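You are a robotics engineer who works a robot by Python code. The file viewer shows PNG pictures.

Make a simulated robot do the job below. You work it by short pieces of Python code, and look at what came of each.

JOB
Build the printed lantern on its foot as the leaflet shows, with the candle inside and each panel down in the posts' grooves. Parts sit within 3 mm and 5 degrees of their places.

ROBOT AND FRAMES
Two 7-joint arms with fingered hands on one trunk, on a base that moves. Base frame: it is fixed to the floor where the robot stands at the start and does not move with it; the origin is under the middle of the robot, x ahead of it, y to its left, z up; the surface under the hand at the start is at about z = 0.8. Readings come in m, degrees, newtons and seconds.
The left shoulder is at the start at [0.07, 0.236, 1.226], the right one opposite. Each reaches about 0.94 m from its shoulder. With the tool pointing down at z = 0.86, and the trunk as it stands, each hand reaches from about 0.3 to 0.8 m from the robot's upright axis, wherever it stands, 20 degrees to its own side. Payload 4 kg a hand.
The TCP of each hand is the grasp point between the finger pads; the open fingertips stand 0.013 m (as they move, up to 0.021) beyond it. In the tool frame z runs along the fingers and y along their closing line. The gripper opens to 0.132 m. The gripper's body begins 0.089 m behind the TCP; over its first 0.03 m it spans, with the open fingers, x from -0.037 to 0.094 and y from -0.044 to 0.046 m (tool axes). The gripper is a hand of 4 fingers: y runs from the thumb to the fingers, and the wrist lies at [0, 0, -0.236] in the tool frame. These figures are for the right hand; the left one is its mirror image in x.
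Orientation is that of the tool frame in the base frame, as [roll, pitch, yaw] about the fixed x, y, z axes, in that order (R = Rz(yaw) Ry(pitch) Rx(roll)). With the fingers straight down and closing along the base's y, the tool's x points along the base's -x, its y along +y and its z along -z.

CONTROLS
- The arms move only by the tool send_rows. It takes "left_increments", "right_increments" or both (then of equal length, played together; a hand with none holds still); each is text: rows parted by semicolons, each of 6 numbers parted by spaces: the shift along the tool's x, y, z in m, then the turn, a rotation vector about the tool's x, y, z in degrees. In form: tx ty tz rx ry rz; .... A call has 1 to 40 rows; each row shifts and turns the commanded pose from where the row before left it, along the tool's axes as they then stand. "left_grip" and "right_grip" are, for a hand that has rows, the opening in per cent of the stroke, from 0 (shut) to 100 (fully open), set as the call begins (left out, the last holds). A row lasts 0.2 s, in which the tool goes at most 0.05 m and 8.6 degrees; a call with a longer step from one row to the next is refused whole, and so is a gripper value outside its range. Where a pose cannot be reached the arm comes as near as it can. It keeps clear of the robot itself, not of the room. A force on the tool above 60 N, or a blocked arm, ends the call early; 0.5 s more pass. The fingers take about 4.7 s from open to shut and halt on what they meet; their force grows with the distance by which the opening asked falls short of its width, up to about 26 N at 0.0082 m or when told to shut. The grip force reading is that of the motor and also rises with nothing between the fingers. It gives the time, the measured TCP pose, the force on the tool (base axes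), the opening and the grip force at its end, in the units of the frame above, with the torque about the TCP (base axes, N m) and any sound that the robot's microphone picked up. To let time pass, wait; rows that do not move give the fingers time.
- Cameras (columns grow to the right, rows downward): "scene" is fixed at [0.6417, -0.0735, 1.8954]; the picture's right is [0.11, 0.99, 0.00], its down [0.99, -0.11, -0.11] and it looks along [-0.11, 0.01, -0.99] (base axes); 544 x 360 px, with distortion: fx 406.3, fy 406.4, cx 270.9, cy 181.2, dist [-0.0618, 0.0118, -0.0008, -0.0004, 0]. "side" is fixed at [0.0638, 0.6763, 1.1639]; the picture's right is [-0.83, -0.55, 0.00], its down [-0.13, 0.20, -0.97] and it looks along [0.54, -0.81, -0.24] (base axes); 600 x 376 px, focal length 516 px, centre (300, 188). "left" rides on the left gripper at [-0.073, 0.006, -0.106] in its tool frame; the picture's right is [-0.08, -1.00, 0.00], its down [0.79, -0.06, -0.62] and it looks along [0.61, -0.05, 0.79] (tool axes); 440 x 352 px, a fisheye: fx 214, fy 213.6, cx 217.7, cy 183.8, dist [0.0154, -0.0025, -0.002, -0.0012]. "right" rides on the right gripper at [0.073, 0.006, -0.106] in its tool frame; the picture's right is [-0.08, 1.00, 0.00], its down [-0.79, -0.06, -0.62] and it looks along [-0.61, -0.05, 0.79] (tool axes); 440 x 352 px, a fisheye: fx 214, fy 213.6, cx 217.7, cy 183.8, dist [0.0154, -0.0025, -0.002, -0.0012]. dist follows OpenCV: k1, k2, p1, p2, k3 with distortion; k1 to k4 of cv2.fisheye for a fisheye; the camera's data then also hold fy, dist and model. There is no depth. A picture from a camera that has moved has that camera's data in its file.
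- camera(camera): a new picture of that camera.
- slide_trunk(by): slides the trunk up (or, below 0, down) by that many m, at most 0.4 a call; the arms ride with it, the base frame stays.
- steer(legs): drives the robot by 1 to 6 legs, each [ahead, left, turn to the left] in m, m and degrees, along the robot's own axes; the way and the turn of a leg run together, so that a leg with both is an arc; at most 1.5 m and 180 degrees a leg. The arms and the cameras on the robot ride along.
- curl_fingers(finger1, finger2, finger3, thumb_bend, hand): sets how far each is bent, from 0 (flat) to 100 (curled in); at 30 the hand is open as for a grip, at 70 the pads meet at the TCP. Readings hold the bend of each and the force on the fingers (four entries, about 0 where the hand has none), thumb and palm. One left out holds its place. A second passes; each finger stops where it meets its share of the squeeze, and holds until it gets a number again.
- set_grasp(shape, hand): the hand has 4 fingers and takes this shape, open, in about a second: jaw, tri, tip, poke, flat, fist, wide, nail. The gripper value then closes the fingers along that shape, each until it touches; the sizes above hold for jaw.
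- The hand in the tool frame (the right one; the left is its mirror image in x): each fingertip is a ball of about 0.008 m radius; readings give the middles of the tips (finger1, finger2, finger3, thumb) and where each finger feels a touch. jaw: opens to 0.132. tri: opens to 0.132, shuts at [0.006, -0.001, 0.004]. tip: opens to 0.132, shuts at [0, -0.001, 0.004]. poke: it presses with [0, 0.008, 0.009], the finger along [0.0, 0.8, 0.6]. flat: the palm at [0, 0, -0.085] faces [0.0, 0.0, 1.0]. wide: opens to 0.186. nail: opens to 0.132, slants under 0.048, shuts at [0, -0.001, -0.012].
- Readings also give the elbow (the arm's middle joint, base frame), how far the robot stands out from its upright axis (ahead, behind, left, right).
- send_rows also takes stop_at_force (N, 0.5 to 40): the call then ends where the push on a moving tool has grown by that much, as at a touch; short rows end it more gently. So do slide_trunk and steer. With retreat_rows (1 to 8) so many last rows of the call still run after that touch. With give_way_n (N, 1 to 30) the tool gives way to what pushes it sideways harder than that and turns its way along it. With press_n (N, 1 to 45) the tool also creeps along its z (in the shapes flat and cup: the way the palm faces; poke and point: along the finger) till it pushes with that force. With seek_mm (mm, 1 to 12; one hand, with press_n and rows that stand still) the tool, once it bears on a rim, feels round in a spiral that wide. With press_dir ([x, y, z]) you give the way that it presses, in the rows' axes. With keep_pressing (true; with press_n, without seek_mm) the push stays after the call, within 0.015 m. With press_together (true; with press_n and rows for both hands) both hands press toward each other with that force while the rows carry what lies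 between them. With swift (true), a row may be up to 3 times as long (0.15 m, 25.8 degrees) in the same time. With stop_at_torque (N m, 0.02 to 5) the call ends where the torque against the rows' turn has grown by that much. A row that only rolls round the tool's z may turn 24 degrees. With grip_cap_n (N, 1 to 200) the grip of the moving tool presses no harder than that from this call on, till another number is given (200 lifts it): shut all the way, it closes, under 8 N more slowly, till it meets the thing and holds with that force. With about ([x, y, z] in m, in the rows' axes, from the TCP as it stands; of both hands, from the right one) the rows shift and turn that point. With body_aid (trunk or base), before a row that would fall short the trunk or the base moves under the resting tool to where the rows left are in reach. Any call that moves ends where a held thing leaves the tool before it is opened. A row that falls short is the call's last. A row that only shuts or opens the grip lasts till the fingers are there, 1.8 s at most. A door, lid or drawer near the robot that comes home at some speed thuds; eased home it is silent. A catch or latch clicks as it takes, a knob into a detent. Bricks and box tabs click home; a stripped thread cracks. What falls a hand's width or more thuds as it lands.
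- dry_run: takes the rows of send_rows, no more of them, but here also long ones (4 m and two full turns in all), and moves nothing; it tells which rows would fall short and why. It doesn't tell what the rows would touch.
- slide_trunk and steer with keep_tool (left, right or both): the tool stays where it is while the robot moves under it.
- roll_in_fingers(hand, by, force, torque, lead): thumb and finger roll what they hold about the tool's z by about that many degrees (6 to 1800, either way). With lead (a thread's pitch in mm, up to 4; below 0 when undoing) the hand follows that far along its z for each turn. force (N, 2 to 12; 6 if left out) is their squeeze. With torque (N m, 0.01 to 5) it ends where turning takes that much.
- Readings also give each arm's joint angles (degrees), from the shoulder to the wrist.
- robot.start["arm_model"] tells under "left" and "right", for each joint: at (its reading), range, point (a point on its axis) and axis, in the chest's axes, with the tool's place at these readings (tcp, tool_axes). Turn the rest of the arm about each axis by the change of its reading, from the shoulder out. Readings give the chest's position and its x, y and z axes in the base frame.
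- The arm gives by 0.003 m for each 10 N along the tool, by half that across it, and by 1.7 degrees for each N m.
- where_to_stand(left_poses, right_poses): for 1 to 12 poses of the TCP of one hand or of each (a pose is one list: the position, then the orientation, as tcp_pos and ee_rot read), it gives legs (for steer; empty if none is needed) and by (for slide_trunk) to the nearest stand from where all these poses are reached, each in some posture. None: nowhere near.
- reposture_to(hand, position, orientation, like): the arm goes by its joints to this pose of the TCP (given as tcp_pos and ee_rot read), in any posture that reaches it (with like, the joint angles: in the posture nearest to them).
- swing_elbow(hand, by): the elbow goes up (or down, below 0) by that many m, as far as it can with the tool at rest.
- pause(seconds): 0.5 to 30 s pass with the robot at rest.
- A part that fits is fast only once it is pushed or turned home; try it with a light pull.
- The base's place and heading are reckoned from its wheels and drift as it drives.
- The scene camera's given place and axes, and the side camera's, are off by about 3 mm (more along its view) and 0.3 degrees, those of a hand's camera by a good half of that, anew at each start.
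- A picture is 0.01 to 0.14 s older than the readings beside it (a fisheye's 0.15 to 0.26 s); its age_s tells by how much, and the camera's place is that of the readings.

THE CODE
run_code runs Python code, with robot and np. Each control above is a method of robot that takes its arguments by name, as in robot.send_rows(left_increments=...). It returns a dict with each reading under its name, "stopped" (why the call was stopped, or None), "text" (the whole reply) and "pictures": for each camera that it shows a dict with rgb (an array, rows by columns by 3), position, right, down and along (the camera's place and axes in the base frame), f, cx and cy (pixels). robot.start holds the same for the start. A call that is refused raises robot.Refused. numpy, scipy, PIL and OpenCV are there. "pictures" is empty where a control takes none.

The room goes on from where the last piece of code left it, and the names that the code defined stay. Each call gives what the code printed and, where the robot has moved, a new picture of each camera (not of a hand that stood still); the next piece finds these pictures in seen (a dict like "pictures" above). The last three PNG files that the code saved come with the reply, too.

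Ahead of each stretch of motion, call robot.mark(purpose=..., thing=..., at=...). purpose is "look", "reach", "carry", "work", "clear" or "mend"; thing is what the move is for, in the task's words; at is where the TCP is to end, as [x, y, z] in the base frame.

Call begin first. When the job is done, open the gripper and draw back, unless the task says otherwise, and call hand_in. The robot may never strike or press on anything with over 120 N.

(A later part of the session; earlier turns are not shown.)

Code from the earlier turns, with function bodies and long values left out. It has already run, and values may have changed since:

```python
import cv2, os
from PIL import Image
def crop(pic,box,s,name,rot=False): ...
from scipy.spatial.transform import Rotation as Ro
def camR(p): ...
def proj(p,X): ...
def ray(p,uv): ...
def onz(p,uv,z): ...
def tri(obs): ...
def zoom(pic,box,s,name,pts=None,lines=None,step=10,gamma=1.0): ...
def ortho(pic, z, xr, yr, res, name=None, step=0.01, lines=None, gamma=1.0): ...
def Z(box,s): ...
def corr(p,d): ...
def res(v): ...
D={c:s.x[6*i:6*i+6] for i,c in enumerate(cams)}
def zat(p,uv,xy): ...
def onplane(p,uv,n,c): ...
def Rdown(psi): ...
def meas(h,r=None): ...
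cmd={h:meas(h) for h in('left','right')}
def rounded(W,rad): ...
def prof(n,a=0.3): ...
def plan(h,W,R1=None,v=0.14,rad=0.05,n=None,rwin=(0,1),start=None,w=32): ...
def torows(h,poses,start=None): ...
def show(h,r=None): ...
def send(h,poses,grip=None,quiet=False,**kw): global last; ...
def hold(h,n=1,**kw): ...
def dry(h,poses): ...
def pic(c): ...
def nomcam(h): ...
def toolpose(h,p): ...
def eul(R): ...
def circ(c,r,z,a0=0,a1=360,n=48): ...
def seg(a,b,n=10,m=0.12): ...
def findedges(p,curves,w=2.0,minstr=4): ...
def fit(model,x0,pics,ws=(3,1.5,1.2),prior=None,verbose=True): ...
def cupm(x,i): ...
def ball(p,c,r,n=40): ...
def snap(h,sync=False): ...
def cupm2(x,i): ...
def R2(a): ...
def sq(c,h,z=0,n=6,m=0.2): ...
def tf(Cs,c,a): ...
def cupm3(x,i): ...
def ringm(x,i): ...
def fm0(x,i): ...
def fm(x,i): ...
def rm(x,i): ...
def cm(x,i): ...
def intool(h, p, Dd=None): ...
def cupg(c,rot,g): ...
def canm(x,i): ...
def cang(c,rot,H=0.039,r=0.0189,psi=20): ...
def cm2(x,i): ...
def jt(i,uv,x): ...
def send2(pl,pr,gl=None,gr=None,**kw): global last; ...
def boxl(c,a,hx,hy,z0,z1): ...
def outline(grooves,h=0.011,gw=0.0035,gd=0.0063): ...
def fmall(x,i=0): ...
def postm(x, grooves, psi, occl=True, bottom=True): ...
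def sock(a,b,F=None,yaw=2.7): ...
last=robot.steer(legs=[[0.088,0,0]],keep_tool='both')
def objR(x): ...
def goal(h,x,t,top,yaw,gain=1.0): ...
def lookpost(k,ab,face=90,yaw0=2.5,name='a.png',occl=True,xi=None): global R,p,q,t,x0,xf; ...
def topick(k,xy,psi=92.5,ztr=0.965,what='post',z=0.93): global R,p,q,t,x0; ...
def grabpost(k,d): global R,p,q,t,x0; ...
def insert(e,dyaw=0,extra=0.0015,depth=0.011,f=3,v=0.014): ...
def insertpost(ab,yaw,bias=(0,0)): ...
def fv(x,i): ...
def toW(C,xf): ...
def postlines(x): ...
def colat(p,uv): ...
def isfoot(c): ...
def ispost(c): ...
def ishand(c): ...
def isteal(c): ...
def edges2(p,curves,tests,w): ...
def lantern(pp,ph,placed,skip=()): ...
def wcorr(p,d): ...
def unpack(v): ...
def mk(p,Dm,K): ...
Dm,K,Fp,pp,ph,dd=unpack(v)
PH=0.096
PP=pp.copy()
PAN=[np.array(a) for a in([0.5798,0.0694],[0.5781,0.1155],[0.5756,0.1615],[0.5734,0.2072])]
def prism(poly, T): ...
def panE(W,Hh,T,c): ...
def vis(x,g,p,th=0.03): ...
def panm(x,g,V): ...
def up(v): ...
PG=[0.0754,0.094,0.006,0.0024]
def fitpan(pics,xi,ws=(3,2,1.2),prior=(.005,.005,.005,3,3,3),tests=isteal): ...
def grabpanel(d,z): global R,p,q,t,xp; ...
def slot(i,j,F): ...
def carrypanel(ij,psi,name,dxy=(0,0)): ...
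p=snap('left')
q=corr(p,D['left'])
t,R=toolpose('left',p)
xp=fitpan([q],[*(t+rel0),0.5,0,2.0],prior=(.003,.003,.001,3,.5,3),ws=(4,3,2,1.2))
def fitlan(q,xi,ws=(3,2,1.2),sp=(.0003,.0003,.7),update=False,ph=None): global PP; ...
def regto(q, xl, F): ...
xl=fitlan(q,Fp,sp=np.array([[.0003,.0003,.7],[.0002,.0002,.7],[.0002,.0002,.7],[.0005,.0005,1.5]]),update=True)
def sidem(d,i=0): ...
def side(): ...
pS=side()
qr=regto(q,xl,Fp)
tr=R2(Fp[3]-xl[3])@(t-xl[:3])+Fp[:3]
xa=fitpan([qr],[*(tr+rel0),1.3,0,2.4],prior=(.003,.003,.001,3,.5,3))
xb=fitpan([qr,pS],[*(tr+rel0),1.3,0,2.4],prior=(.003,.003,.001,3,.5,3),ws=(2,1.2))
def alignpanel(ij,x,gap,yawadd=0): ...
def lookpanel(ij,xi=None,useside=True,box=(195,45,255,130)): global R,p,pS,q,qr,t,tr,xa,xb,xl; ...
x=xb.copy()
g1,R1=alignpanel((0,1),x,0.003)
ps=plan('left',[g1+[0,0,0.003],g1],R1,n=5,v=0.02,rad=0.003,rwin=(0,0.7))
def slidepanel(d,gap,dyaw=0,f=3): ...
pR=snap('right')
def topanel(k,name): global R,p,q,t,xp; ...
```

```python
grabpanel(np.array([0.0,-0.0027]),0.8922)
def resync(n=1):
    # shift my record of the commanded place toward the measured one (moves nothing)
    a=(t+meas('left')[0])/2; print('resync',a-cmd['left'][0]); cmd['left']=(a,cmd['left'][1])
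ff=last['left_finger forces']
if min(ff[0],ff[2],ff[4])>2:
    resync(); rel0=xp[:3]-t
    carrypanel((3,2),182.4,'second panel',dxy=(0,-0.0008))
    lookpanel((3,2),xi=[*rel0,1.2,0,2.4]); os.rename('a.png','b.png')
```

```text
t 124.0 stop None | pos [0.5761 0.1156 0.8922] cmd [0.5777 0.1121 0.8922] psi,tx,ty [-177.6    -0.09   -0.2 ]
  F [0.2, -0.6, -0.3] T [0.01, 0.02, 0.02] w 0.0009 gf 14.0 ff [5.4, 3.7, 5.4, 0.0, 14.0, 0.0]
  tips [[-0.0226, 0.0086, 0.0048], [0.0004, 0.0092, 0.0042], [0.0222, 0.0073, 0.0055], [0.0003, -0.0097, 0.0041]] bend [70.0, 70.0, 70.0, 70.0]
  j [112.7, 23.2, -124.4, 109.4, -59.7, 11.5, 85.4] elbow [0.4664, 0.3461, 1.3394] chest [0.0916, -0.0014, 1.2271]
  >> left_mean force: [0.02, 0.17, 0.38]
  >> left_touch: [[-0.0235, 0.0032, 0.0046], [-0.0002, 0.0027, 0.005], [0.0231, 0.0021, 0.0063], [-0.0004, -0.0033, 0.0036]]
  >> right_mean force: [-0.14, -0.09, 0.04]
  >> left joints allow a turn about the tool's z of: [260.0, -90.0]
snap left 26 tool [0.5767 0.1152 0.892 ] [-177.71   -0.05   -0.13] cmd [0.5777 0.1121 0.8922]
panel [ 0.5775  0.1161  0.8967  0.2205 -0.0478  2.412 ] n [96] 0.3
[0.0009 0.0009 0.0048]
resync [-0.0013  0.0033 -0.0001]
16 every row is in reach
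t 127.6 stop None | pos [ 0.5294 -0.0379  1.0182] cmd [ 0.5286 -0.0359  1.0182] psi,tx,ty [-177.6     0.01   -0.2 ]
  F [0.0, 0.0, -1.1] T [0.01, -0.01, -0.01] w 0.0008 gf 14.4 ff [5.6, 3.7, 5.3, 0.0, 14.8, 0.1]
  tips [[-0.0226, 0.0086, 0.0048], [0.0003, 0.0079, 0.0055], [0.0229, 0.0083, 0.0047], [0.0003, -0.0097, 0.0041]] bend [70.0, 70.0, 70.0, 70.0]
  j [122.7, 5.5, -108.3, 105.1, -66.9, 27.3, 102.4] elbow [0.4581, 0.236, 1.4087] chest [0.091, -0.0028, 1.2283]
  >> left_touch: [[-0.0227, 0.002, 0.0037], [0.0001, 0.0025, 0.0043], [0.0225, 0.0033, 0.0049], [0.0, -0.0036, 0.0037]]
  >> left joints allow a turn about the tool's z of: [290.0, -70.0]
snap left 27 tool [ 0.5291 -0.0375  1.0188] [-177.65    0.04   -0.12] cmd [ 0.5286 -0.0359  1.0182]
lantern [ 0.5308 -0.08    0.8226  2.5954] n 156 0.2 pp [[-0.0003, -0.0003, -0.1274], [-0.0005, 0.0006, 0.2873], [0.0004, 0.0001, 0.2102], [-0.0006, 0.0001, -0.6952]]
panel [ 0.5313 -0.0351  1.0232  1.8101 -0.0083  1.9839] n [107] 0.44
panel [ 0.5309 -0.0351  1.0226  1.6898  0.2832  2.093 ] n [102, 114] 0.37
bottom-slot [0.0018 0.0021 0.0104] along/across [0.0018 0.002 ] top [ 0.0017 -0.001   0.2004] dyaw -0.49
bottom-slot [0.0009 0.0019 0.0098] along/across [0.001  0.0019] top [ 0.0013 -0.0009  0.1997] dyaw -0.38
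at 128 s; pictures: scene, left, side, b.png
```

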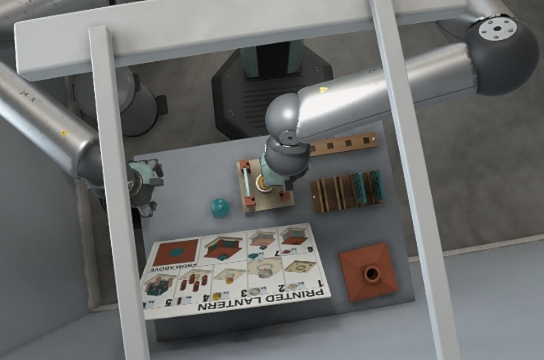

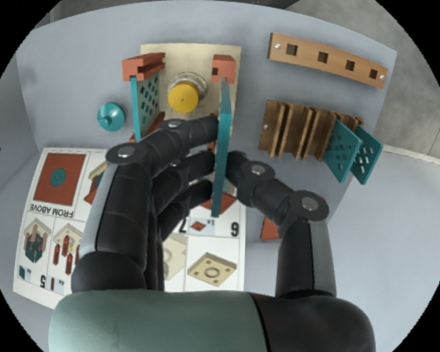

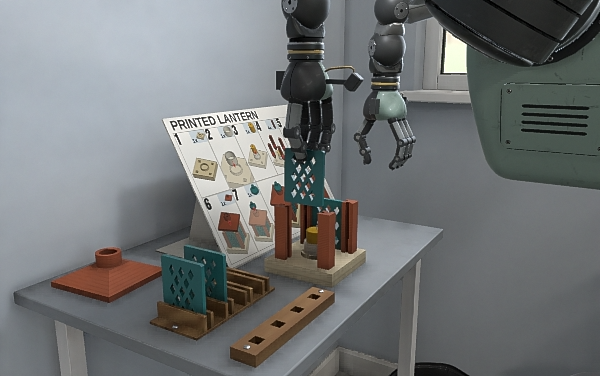

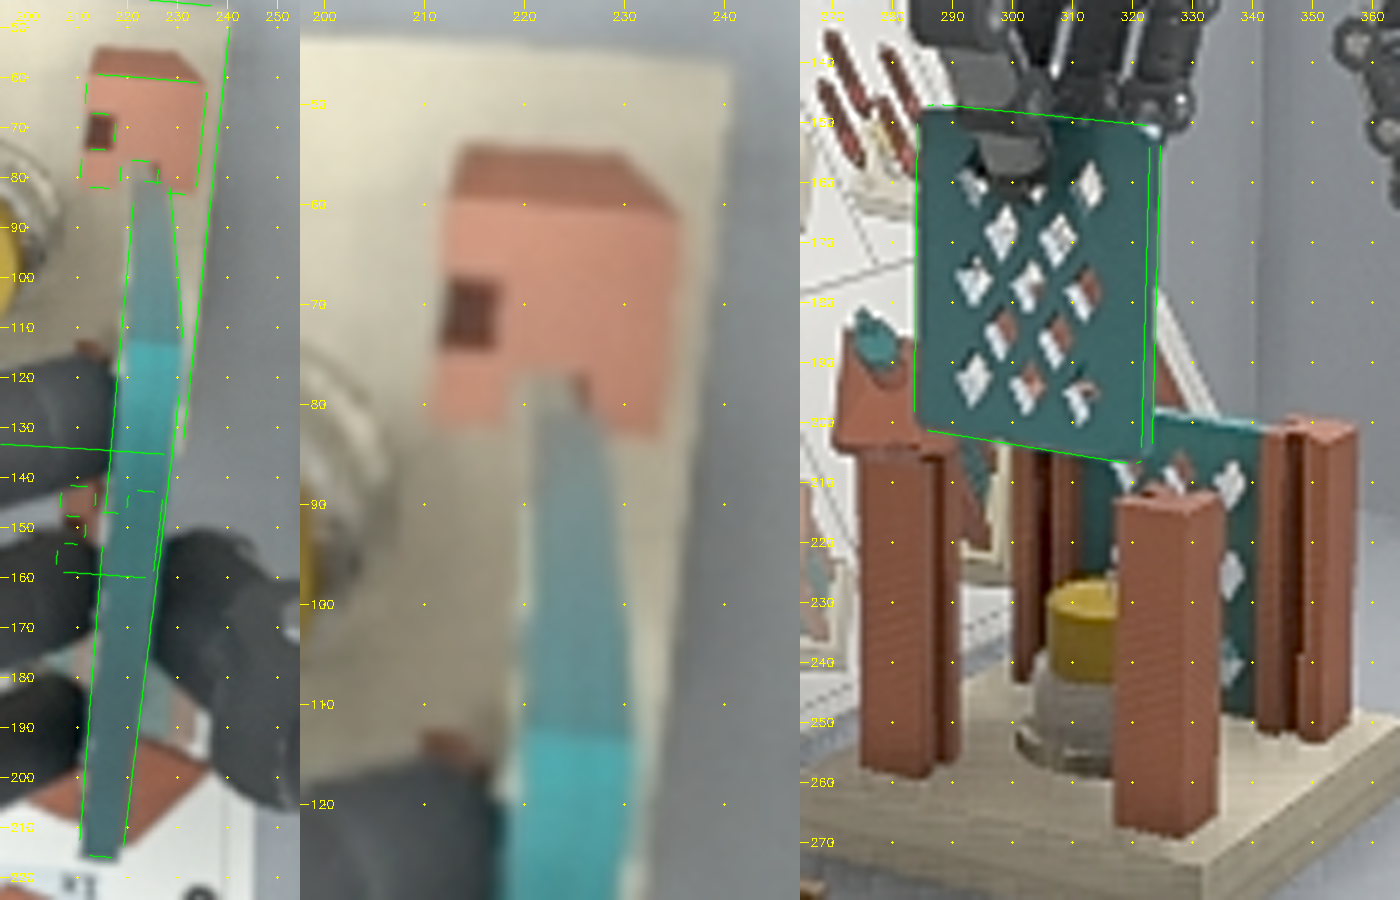

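```python
def finishpanel(ij,name):
    m,yaw=slot(*ij,Fp)
    x=(xa+xb)/2
    g1,R1=alignpanel(ij,x,0.003)
    robot.mark(purpose='carry',thing=name,at=[g1[0],g1[1],0.912])
    send('left',plan('left',[g1+[0,0,0.003],g1],R1,n=4,v=0.02,rad=0.003,rwin=(0,0.7)),quiet=True)
    lookpanel(ij); os.rename('a.png','b.png')
    x=(xa+xb)/2; b=x[:3]+objR(x).apply([0,0,-0.094])-m-[0,0,PH]
    if np.abs(b[:2]).max()<0.0022 and abs(x[5]-yaw)<0.8 and b[2]>0.0005 and np.abs(xa[3:5]).max()<0.9:
        slidepanel(-b[:2]*0.85,b[2],(yaw-x[5])*0.7)
        lookpanel(ij,useside=False)
    else: print('NOT INSERTED',b)
finishpanel((3,2),'second panel')
```

```text
step [-0.0015  0.0007 -0.007 ] [-177.1615   -1.7489   -0.1509]
snap left 28 tool [ 0.5291 -0.0353  1.011 ] [-177.03   -1.61   -0.18] cmd [ 0.5271 -0.0352  1.0112]
lantern [ 0.5314 -0.0792  0.823   2.5682] n 144 0.2 pp [[-0.0003, -0.0003, -0.0684], [-0.0003, 0.0007, 0.2036], [0.0005, 0.0001, 0.1397], [-0.0006, -0.0, -0.6056]]
panel [ 0.531  -0.0334  1.0148  0.3175  0.0032  2.6243] n [103] 0.36
panel [ 0.5305 -0.0335  1.0153  0.3502  0.3791  2.7816] n [98, 129] 0.36
bottom-slot [0.0015 0.0013 0.0019] along/across [0.0015 0.0013] top [0.0015 0.0008 0.1919] dyaw 0.15
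bottom-slot [0.0003 0.0013 0.0024] along/across [0.0004 0.0013] top [0.001  0.0007 0.1924] dyaw 0.31
t 134.6 stop stopped in row 25 (left hand): the force on the tool changed by as much as was asked; the commanded pose now lies on the row's line, as far along as the tool got | pos [ 0.5278 -0.0361  0.9118] cmd [ 0.5278 -0.0361  0.9118] psi,tx,ty [-177.1    -1.68   -0.39]
  F [0.5, -0.8, -0.2] T [-0.02, -0.02, -0.01] w 0.0014 gf 14.2 ff [5.6, 3.5, 5.0, 0.0, 14.2, 0.1]
  tips [[-0.0226, 0.0086, 0.0048], [0.0003, 0.0079, 0.0055], [0.0229, 0.0083, 0.0047], [0.0003, -0.0097, 0.0041]] bend [70.0, 70.0, 70.0, 70.0]
  j [112.2, 4.2, -115.2, 106.1, -60.0, 14.2, 104.0] elbow [0.4863, 0.2344, 1.3463] chest [0.0921, -0.0033, 1.2267]
  >> left_touch: [[-0.0229, 0.0017, 0.0055], [0.0001, 0.0024, 0.0051], [0.023, 0.0019, 0.0052], [0.0003, -0.0036, 0.0034]]
  >> left joints allow a turn about the tool's z of: [250.0, -70.0]
  >> stopped in row 25 (left hand): the force on the tool changed by as much as was asked; the commanded pose now lies on the row's line, as far along as the tool got
snap left 29 tool [ 0.5268 -0.0366  0.9115] [-177.18   -1.63   -0.26] cmd [ 0.5278 -0.0361  0.9118]
lantern [ 0.5302 -0.0798  0.8224  2.5715] n 181 0.2 pp [[-0.0003, -0.0005, -0.0164], [-0.0004, 0.0007, 0.2015], [0.0002, 0.0001, -0.5023], [-0.0007, 0.0001, -0.0991]]
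panel [ 0.5304 -0.034   0.9161 -0.0274 -0.0438  2.1556] n [76] 0.33
bottom-slot [ 0.0009  0.0002 -0.0967] along/across [0.0009 0.0002] top [0.0009 0.0002 0.0933] dyaw -0.32
bottom-slot [ 0.0009  0.0002 -0.0967] along/across [0.0009 0.0002] top [0.0009 0.0002 0.0933] dyaw -0.32
at 135 s; pictures: scene, left, side, b.png, a.png
```

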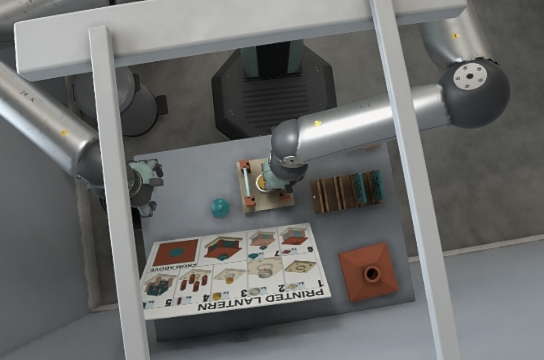

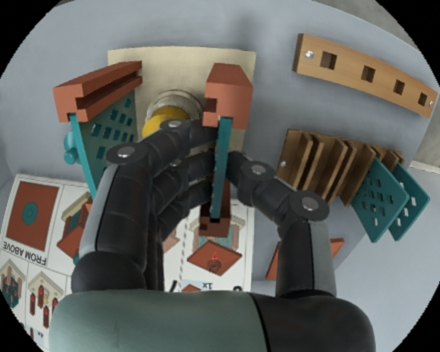

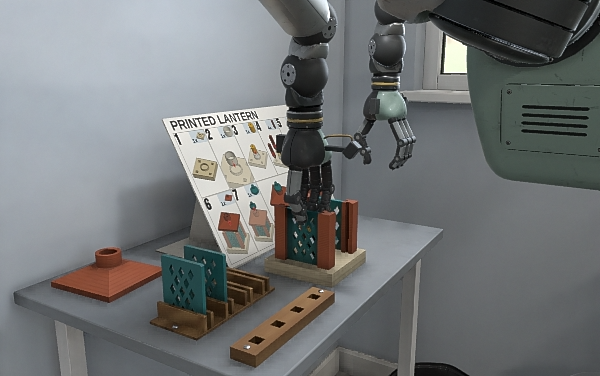

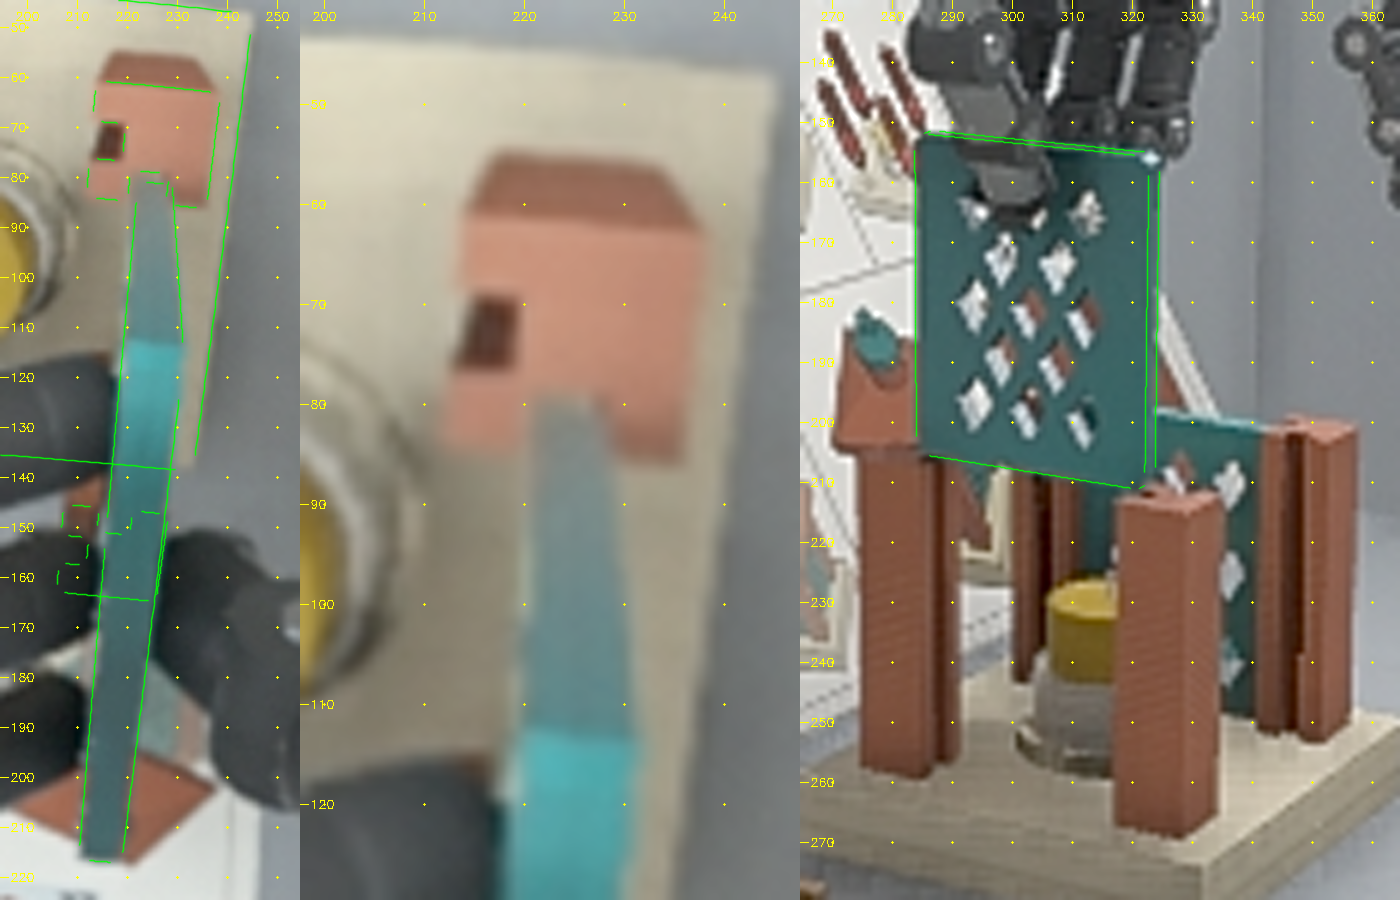

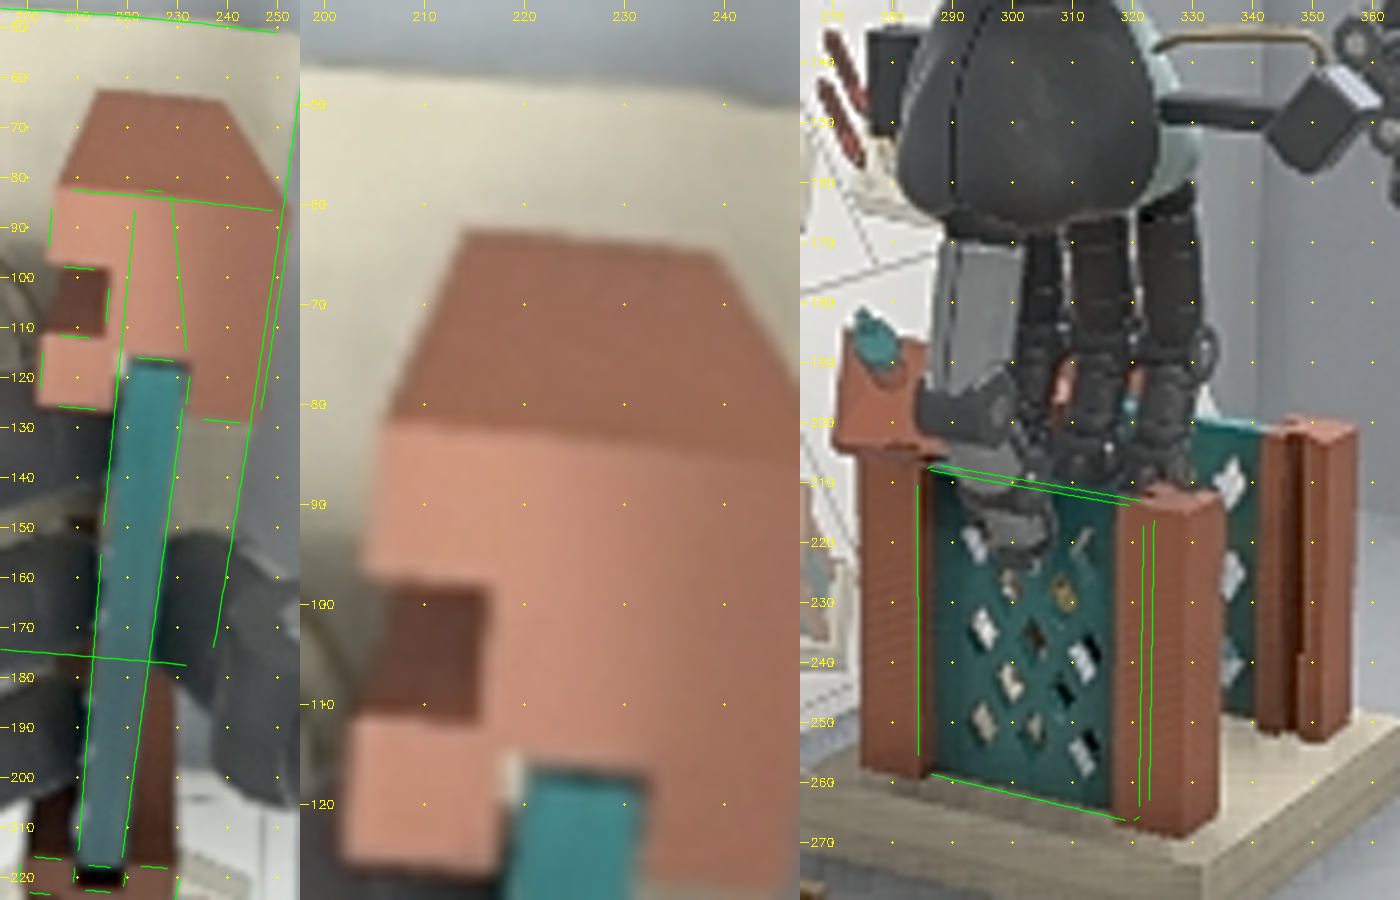

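```python
resync()
topanel(2,'third panel')
```

```text
resync [-0.0005 -0.0003 -0.0001]
t 139.0 stop None | pos [0.5743 0.1597 0.9191] cmd [0.5752 0.1608 0.917 ] psi,tx,ty [-177.5    -0.2    -0.01]
  F [0.0, 0.1, -0.2] T [-0.01, -0.02, 0.0] w 0.0217 gf 0.0 ff [0.0, 0.1, 0.0, 0.0, 0.0, 0.1]
  tips [[-0.0231, 0.019, 0.0047], [0.0003, 0.0191, 0.0046], [0.0227, 0.0189, 0.0059], [0.0001, -0.0211, 0.0039]] bend [63.0, 63.0, 63.0, 64.0]
  j [117.6, 30.1, -126.5, 113.1, -60.8, 13.5, 81.3] elbow [0.4415, 0.3872, 1.3559] chest [0.0914, -0.0026, 1.228]
  >> left joints allow a turn about the tool's z of: [260.0, -90.0]
snap left 30 tool [0.5745 0.1601 0.919 ] [-177.66   -0.2     0.02] cmd [0.5752 0.1608 0.917 ]
panel [0.5756 0.1608 0.8961 0.1881 0.0259 2.5465] n [114] 0.38
[ 0.0012  0.0007 -0.023 ]
at 139 s; pictures: scene, left, side, a.png
```

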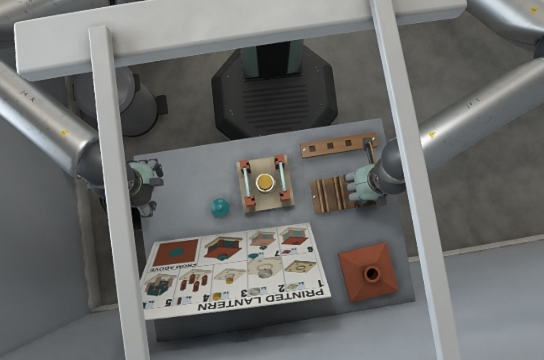

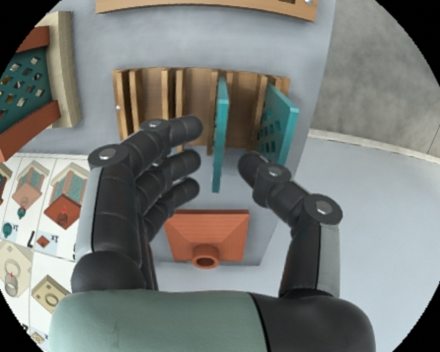

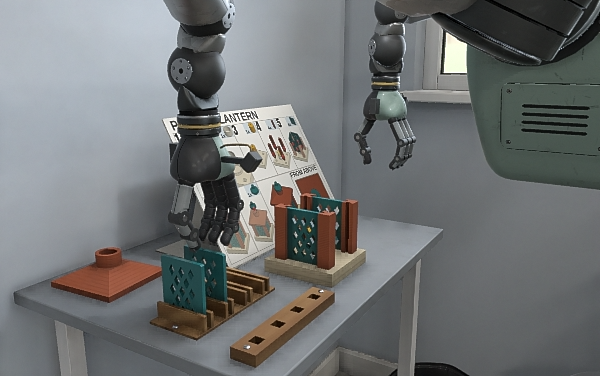

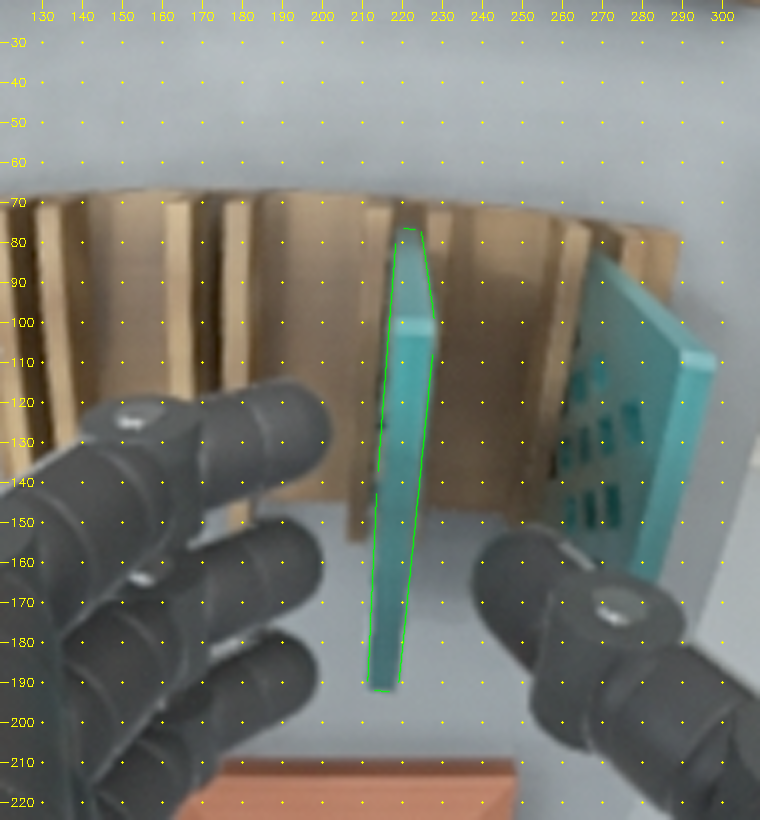

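```python
grabpanel(np.array([0.0003,0.0003]),0.8897)
ff=last['left_finger forces']
if min(ff[0],ff[2],ff[4])>2:
    resync(); rel0=R2(-90)@(xp[:3]-t)
    carrypanel((3,0),92.8,'third panel')
    lookpanel((3,0),xi=[*rel0,0,-1.4,92.6]); os.rename('a.png','b.png')
    pR=snap('right'); zoom(pR,(175,235,290,305),7,'c.png');
```

```text
t 141.8 stop None | pos [0.5753 0.1614 0.8902] cmd [0.5755 0.1611 0.8897] psi,tx,ty [-177.5    -0.3    -0.01]
  F [0.1, -0.8, 0.7] T [-0.03, 0.01, -0.05] w 0.0011 gf 14.3 ff [4.4, 3.6, 5.1, 0.1, 12.5, 0.0]
  tips [[-0.0234, 0.0077, 0.0051], [0.0004, 0.0086, 0.0048], [0.0228, 0.0078, 0.0052], [-0.0003, -0.0107, 0.0038]] bend [70.0, 70.0, 70.0, 69.0]
  j [114.2, 29.8, -127.5, 111.9, -59.2, 10.4, 80.5] elbow [0.4516, 0.3866, 1.3404] chest [0.0917, -0.0025, 1.228]
  >> left_mean force: [0.09, -0.28, 0.14]
  >> left_touch: [[-0.0232, 0.003, 0.0053], [0.0003, 0.0016, 0.0048], [0.0225, 0.0022, 0.0063], [0.0001, -0.0039, 0.0042]]
  >> right_mean force: [-0.22, 0.03, 0.04]
  >> left joints allow a turn about the tool's z of: [260.0, -90.0]
snap left 31 tool [0.5764 0.1619 0.8915] [-177.63   -0.26   -0.04] cmd [0.5755 0.1611 0.8897]
panel [ 0.578   0.1639  0.8957 -0.6354 -0.0709  3.5009] n [89] 0.44
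[0.0016 0.0019 0.0042]
resync [0.0003 0.0006 0.0012]
22 every row is in reach
t 146.7 stop None | pos [ 0.5726 -0.0755  1.0171] cmd [ 0.5732 -0.0749  1.0188] psi,tx,ty [93.   -0.01  0.1 ]
  F [0.3, 0.3, -1.8] T [0.01, 0.02, 0.02] w 0.0006 gf 14.4 ff [4.6, 3.9, 4.7, 0.0, 13.4, 0.1]
  tips [[-0.0234, 0.0077, 0.0051], [0.0004, 0.0086, 0.0048], [0.023, 0.0068, 0.0064], [-0.0003, -0.0107, 0.0038]] bend [70.0, 70.0, 70.0, 69.0]
  j [128.5, -4.7, -119.9, 92.6, -54.6, 36.7, 11.7] elbow [0.4339, 0.1789, 1.4314] chest [0.0906, -0.0032, 1.227]
  >> left_touch: [[-0.0233, 0.0017, 0.005], [0.0002, 0.0019, 0.0046], [0.0237, 0.0017, 0.0064], [0.0001, -0.0039, 0.0046]]
  >> left joints allow a turn about the tool's z of: [130.0, -170.0]
snap left 32 tool [ 0.573  -0.0745  1.0161] [92.88 -0.04  0.2 ] cmd [ 0.5732 -0.0749  1.0188]
lantern [ 0.531  -0.0776  0.8209  2.5515] n 136 0.23 pp [[-0.0003, -0.0003, -0.086], [-0.0003, 0.0007, 0.2181], [0.0005, -0.0, -0.3671], [-0.0006, 0.0001, -0.7542]]
panel [ 0.5747 -0.0762  1.0227 -0.0325 -1.0694 93.4369] n [108] 0.41
panel [ 0.5743 -0.0751  1.0235  0.1682 -2.8681 93.9897] n [88, 119] 0.3
bottom-slot [0.0013 0.0003 0.0099] along/across [ 0.0002 -0.0013] top [0.0003 0.0004 0.1999] dyaw 0.66
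bottom-slot [0.0039 0.0017 0.0108] along/across [ 0.0015 -0.004 ] top [0.0015 0.0007 0.2006] dyaw 1.21
snap right 19 tool [ 0.5292 -0.347   0.9598] [89.99  0.25  0.23] cmd [ 0.53  -0.345  0.96 ]
at 147 s; pictures: scene, left, side, b.png, c.png
```

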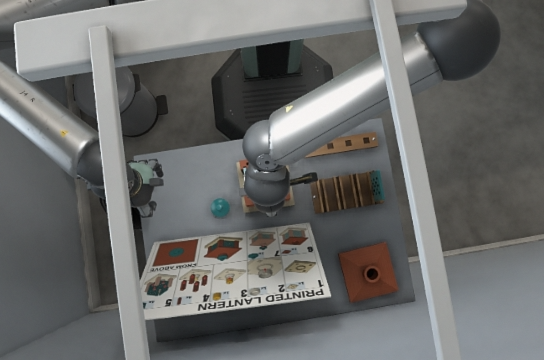

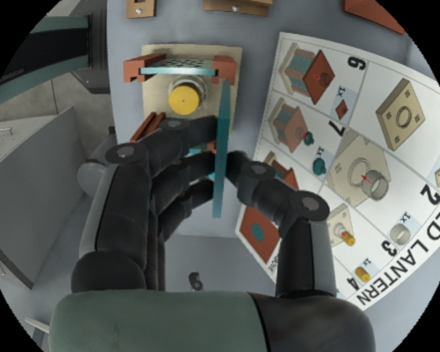

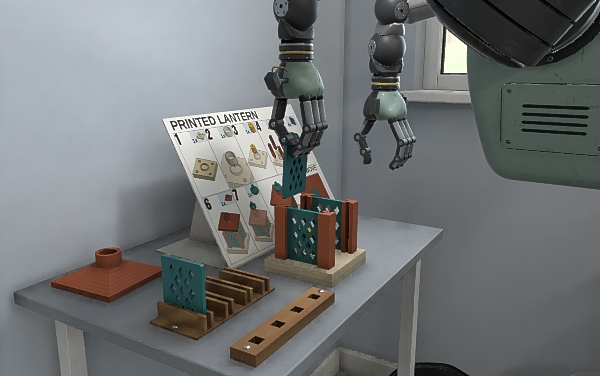

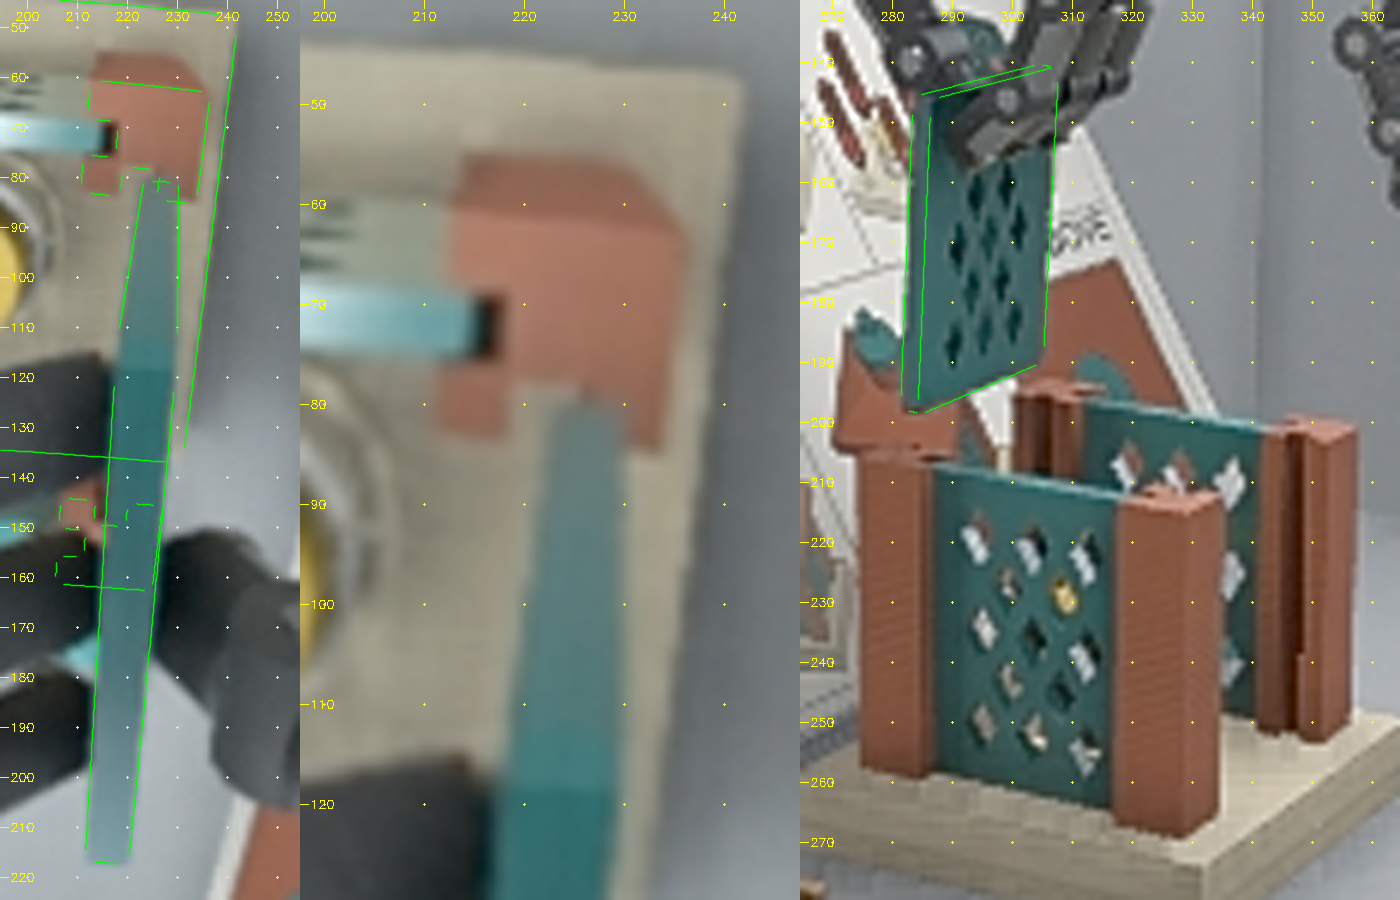

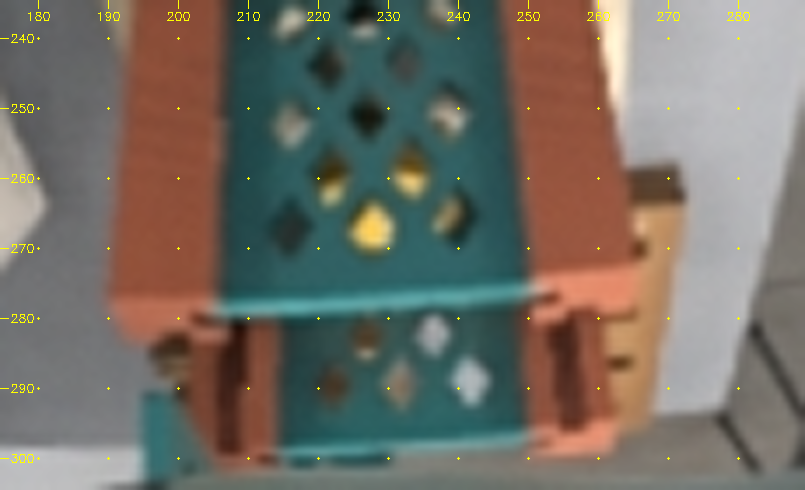

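```python
def isteal(c): return (c[...,1]>c[...,0]*1.08+3)&(c[...,2]>c[...,0]*1.08+3)&(c[...,2]<c[...,1]*1.09)
pr=(.003,.003,.001,.4,3,3)
for t0 in(-2.2,-2.9,-3.5):
    xi=np.r_[tr+[0.0012,-0.001,0.0045],0,t0,93.7]
    xa=fitpan([qr],xi,prior=pr,ws=(2,1.5,1.2,1.2))
xb=fitpan([qr,pS],xa,prior=pr,ws=(1.5,1.2,1.2))
m,yaw=slot(3,0,Fp); print(m,yaw)
for x in(xa,xb): print(x[:3]+objR(x).apply([0,0,-0.094])-m-[0,0,PH], x[:3]-tr)
a=zoom(qr,(200,70,245,225),7,None,lines=panm(xa,PG,vis(xa,PG,qr)),gamma=.8); b=zoom(qr,(200,70,245,225),7,None,gamma=.8)
Image.fromarray(np.hstack([a,b])).save('a.png')
```

```text
panel [ 0.5743 -0.075   1.0238  0.0708 -2.7216 94.022 ] n [89] 0.21
panel [ 0.5743 -0.075   1.0238  0.0748 -2.7296 94.03  ] n [89] 0.2
panel [ 0.5743 -0.075   1.0238  0.0711 -2.7254 94.0303] n [89] 0.21
panel [ 0.5743 -0.0751  1.0237  0.3346 -2.7012 94.0312] n [88, 92] 0.21
[ 0.5751 -0.0765  0.8229] 92.7806251407385
[0.0037 0.0016 0.0111] [0.0008 0.0002 0.0058]
[0.0037 0.002  0.0109] [0.0008 0.0001 0.0056]
at 147 s; pictures: a.png
```

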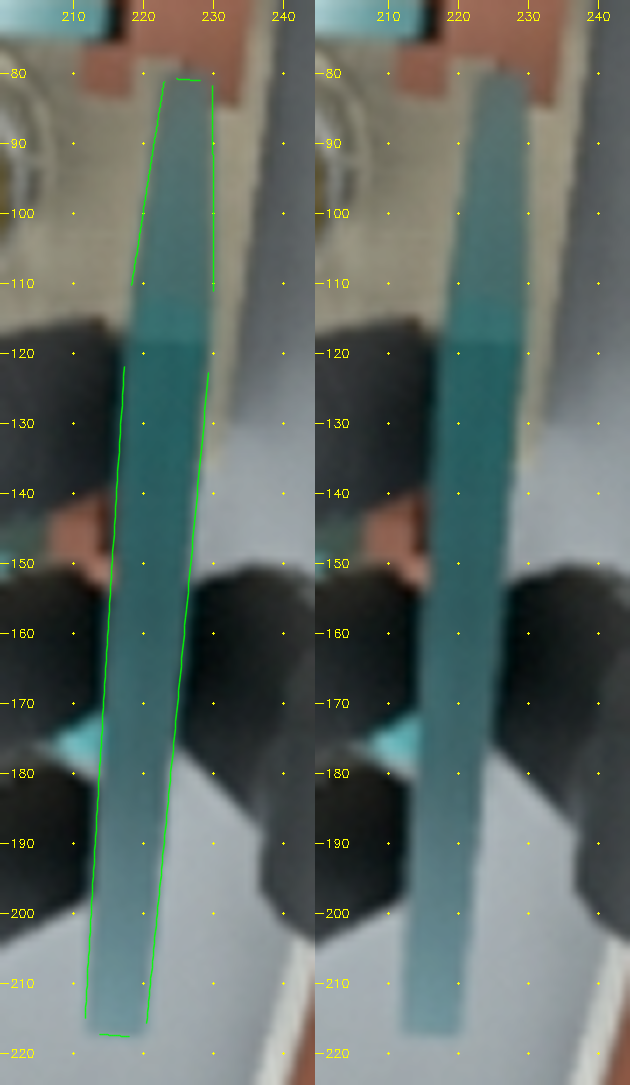

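```python
def lookpanel(ij,xi=None,useside=True):
    global p,q,t,R,xl,qr,tr,xa,xb,pS
    m,yaw=slot(*ij,Fp); first=xi is not None
    if xi is None: xi=np.r_[xa[:3]-tr,0,0,yaw]
    p=snap('left'); q=corr(p,D['left']); t,R=toolpose('left',p)
    xl=fitlan(q,Fp); qr=regto(q,xl,Fp); tr=R2(Fp[3]-xl[3])@(t-xl[:3])+Fp[:3]
    xi=np.r_[tr+xi[:3],xi[3:]]; pr=(.003,.003,.001,3,.4,3) if abs(yaw)<45 else (.003,.003,.001,.4,3,3)
    pS=side()
    if first: xi[3:]=fitpan([qr,pS],xi,prior=pr,ws=(3,2,2,1.2))[3:]*([1,0,1] if abs(yaw)<45 else [0,1,1])
    xa=fitpan([qr],xi,prior=pr,ws=(2,1.5,1.2,1.2))
    xb=fitpan([qr,pS],xa,prior=pr,ws=(1.5,1.2)) if useside else xa
    for x in(xa,xb):
        b=x[:3]+objR(x).apply([0,0,-0.094])-m-[0,0,PH]
        print('bottom-slot',b,'top',x[:3]-m,'dyaw',round(x[5]-yaw,2))
    L=panm(xb,PG,vis(xb,PG,qr))+tf(lantern(PP,PH,(0,1,2,3))[0],Fp[:3],Fp[3])
    a=zoom(qr,(195,45,255,225),4,None,lines=L,gamma=.7); c=zoom(qr,(198,40,248,130),8,None,gamma=.7)
    b=zoom(pS,(265,135,365,279),5,None,lines=panm(xb,PG,vis(xb,PG,pS)),gamma=.7)
    Image.fromarray(np.hstack([a,c,b])).save('a.png')
finishpanel((3,0),'third panel')
```

```text
step [ 0.0005 -0.0015 -0.0079] [91.5465 -0.1436  2.7171]
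snap left 33 tool [ 0.5724 -0.0769  1.0104] [91.73 -0.23  2.59] cmd [ 0.5737 -0.0764  1.011 ]
lantern [ 0.5303 -0.0791  0.8233  2.5449] n 137 0.21 pp [[-0.0003, -0.0004, 0.037], [-0.0004, 0.0006, 0.2862], [0.0006, 0.0, -0.2883], [-0.0006, -0.0, -0.2393]]
panel [ 0.5747 -0.0755  1.0163  0.0346 -0.3615 92.8658] n [73] 0.21
panel [ 0.5748 -0.0765  1.0155  0.3551 -0.4381 92.9281] n [73, 92] 0.32
bottom-slot [0.0002 0.0011 0.0035] top [-0.0004  0.001   0.1935] dyaw 0.09
bottom-slot [0.0004 0.0006 0.0027] top [-0.0003 -0.      0.1927] dyaw 0.15
t 153.6 stop stopped in row 25 (left hand): the force on the tool changed by as much as was asked; the commanded pose now lies on the row's line, as far along as the tool got | pos [ 0.5719 -0.0772  0.9108] cmd [ 0.5719 -0.0772  0.9108] psi,tx,ty [91.89 -0.29  2.59]
  F [0.7, 0.5, -0.2] T [0.03, 0.0, -0.01] w 0.001 gf 13.9 ff [5.0, 3.5, 5.8, 0.1, 14.5, 0.0]
  tips [[-0.0234, 0.0077, 0.0051], [0.0004, 0.0086, 0.0048], [0.0233, 0.0071, 0.0046], [-0.0003, -0.0107, 0.0038]] bend [70.0, 70.0, 70.0, 69.0]
  j [116.9, -8.0, -125.8, 89.7, -49.5, 29.1, 10.9] elbow [0.4683, 0.1614, 1.3616] chest [0.0914, -0.003, 1.226]
  >> left_touch: [[-0.0226, 0.0028, 0.0056], [-0.0005, 0.0019, 0.005], [0.0227, 0.0005, 0.0053], [-0.0003, -0.0036, 0.0039]]
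  >> left joints allow a turn about the tool's z of: [110.0, -170.0]
  >> stopped in row 25 (left hand): the force on the tool changed by as much as was asked; the commanded pose now lies on the row's line, as far along as the tool got
snap left 34 tool [ 0.5732 -0.0754  0.9115] [91.79 -0.18  2.6 ] cmd [ 0.5719 -0.0772  0.9108]
lantern [ 0.5317 -0.0775  0.8233  2.5951] n 116 0.26 pp [[-0.0003, -0.0005, -0.0944], [-0.0004, 0.0006, 0.3321], [0.0006, -0.0, -0.1519], [-0.0011, 0.0001, -0.4263]]
panel [ 0.574  -0.0757  0.9173  0.      0.0001 92.818 ] n [1] 0.0
bottom-slot [-0.0011  0.0008 -0.0955] top [-0.0011  0.0008  0.0945] dyaw 0.04
bottom-slot [-0.0011  0.0008 -0.0955] top [-0.0011  0.0008  0.0945] dyaw 0.04
at 154 s; pictures: scene, left, side, b.png, a.png
```

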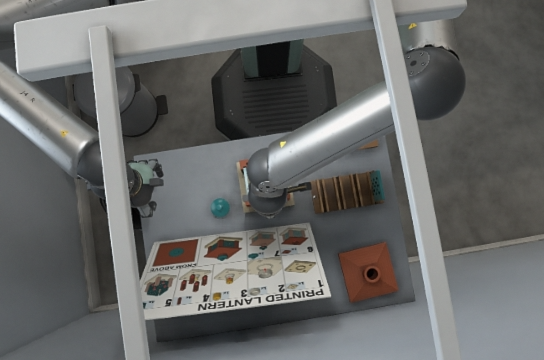

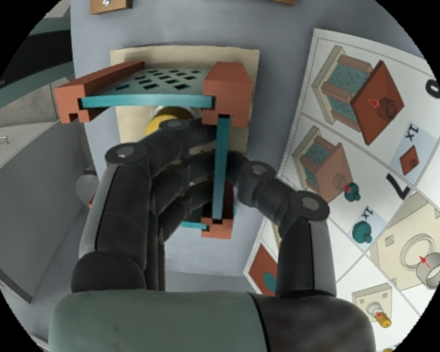

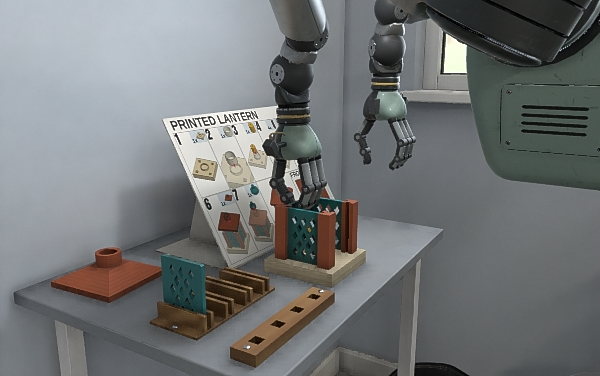

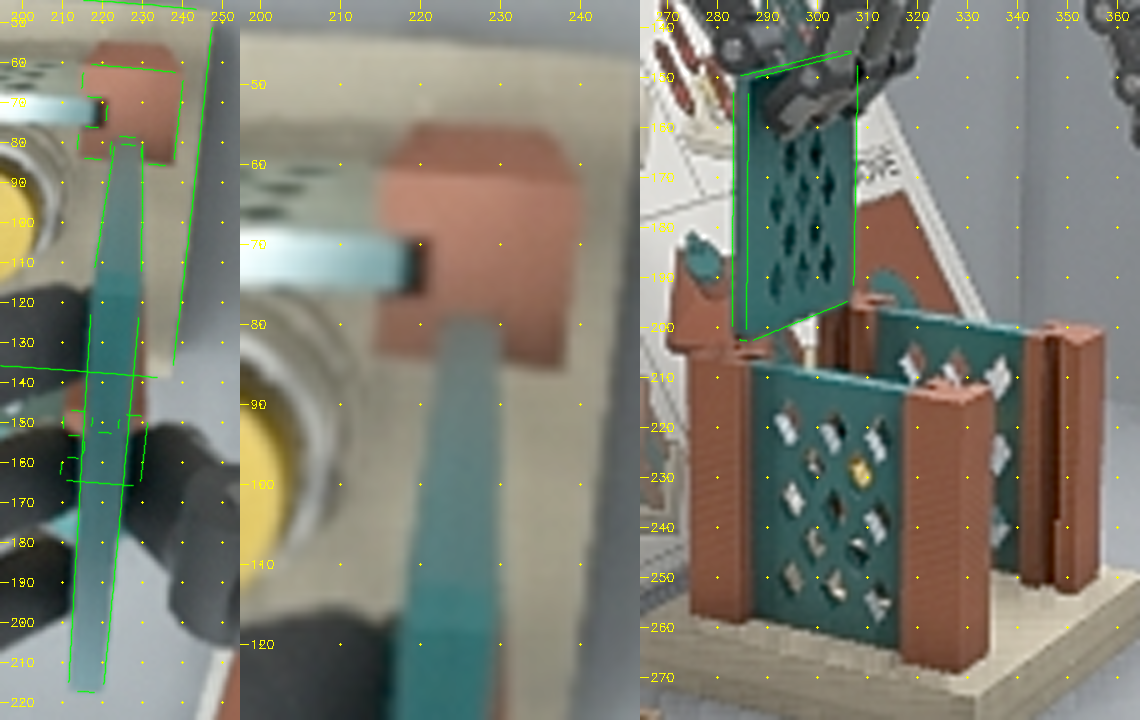

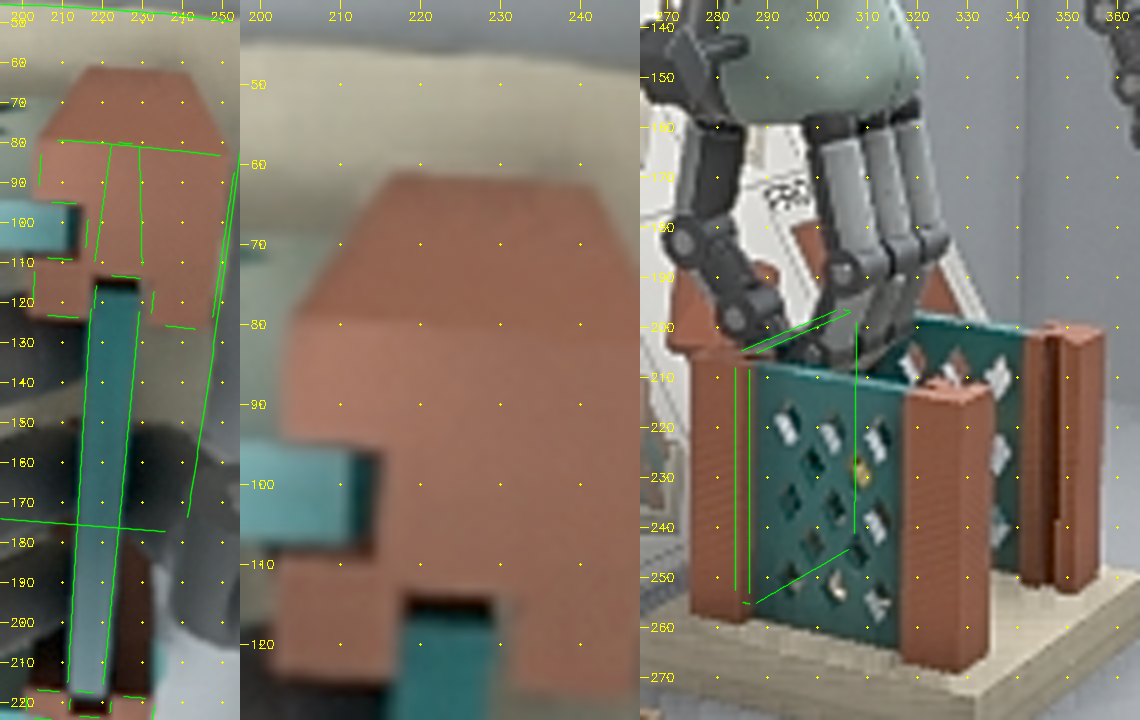

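```python
def isteal(c): return (c[...,1]>c[...,0]*1.09+3)&(c[...,2]>c[...,0]*1.08+3)&(c[...,2]<c[...,1]*1.2)
resync()
topanel(3,'fourth panel')
```

```text
resync [0.0006 0.0009 0.0003]
t 159.3 stop None | pos [0.5722 0.2055 0.9178] cmd [0.573  0.2065 0.917 ] psi,tx,ty [-177.5   -0.     0.1]
  F [-0.6, 0.5, 0.3] T [-0.02, -0.02, -0.01] w 0.0204 gf 0.0 ff [0.0, 0.1, 0.1, 0.1, 0.0, 0.1]
  tips [[-0.0241, 0.0194, 0.0048], [-0.0009, 0.0187, 0.0052], [0.0232, 0.0186, 0.0057], [-0.0003, -0.0207, 0.0043]] bend [64.0, 63.0, 63.0, 64.0]
  j [117.0, 37.6, -125.8, 114.2, -64.6, 11.9, 75.0] elbow [0.4272, 0.4238, 1.3429] chest [0.0922, -0.0018, 1.2267]
  >> left joints allow a turn about the tool's z of: [250.0, -100.0]
snap left 35 tool [0.5727 0.2046 0.9178] [-177.61   -0.13    0.03] cmd [0.573  0.2065 0.917 ]
panel [0.574  0.2069 0.8965 0.251  0.1337 3.0311] n [96] 0.43
[ 0.0014  0.0023 -0.0214]
at 159 s; pictures: scene, left, side, a.png
```

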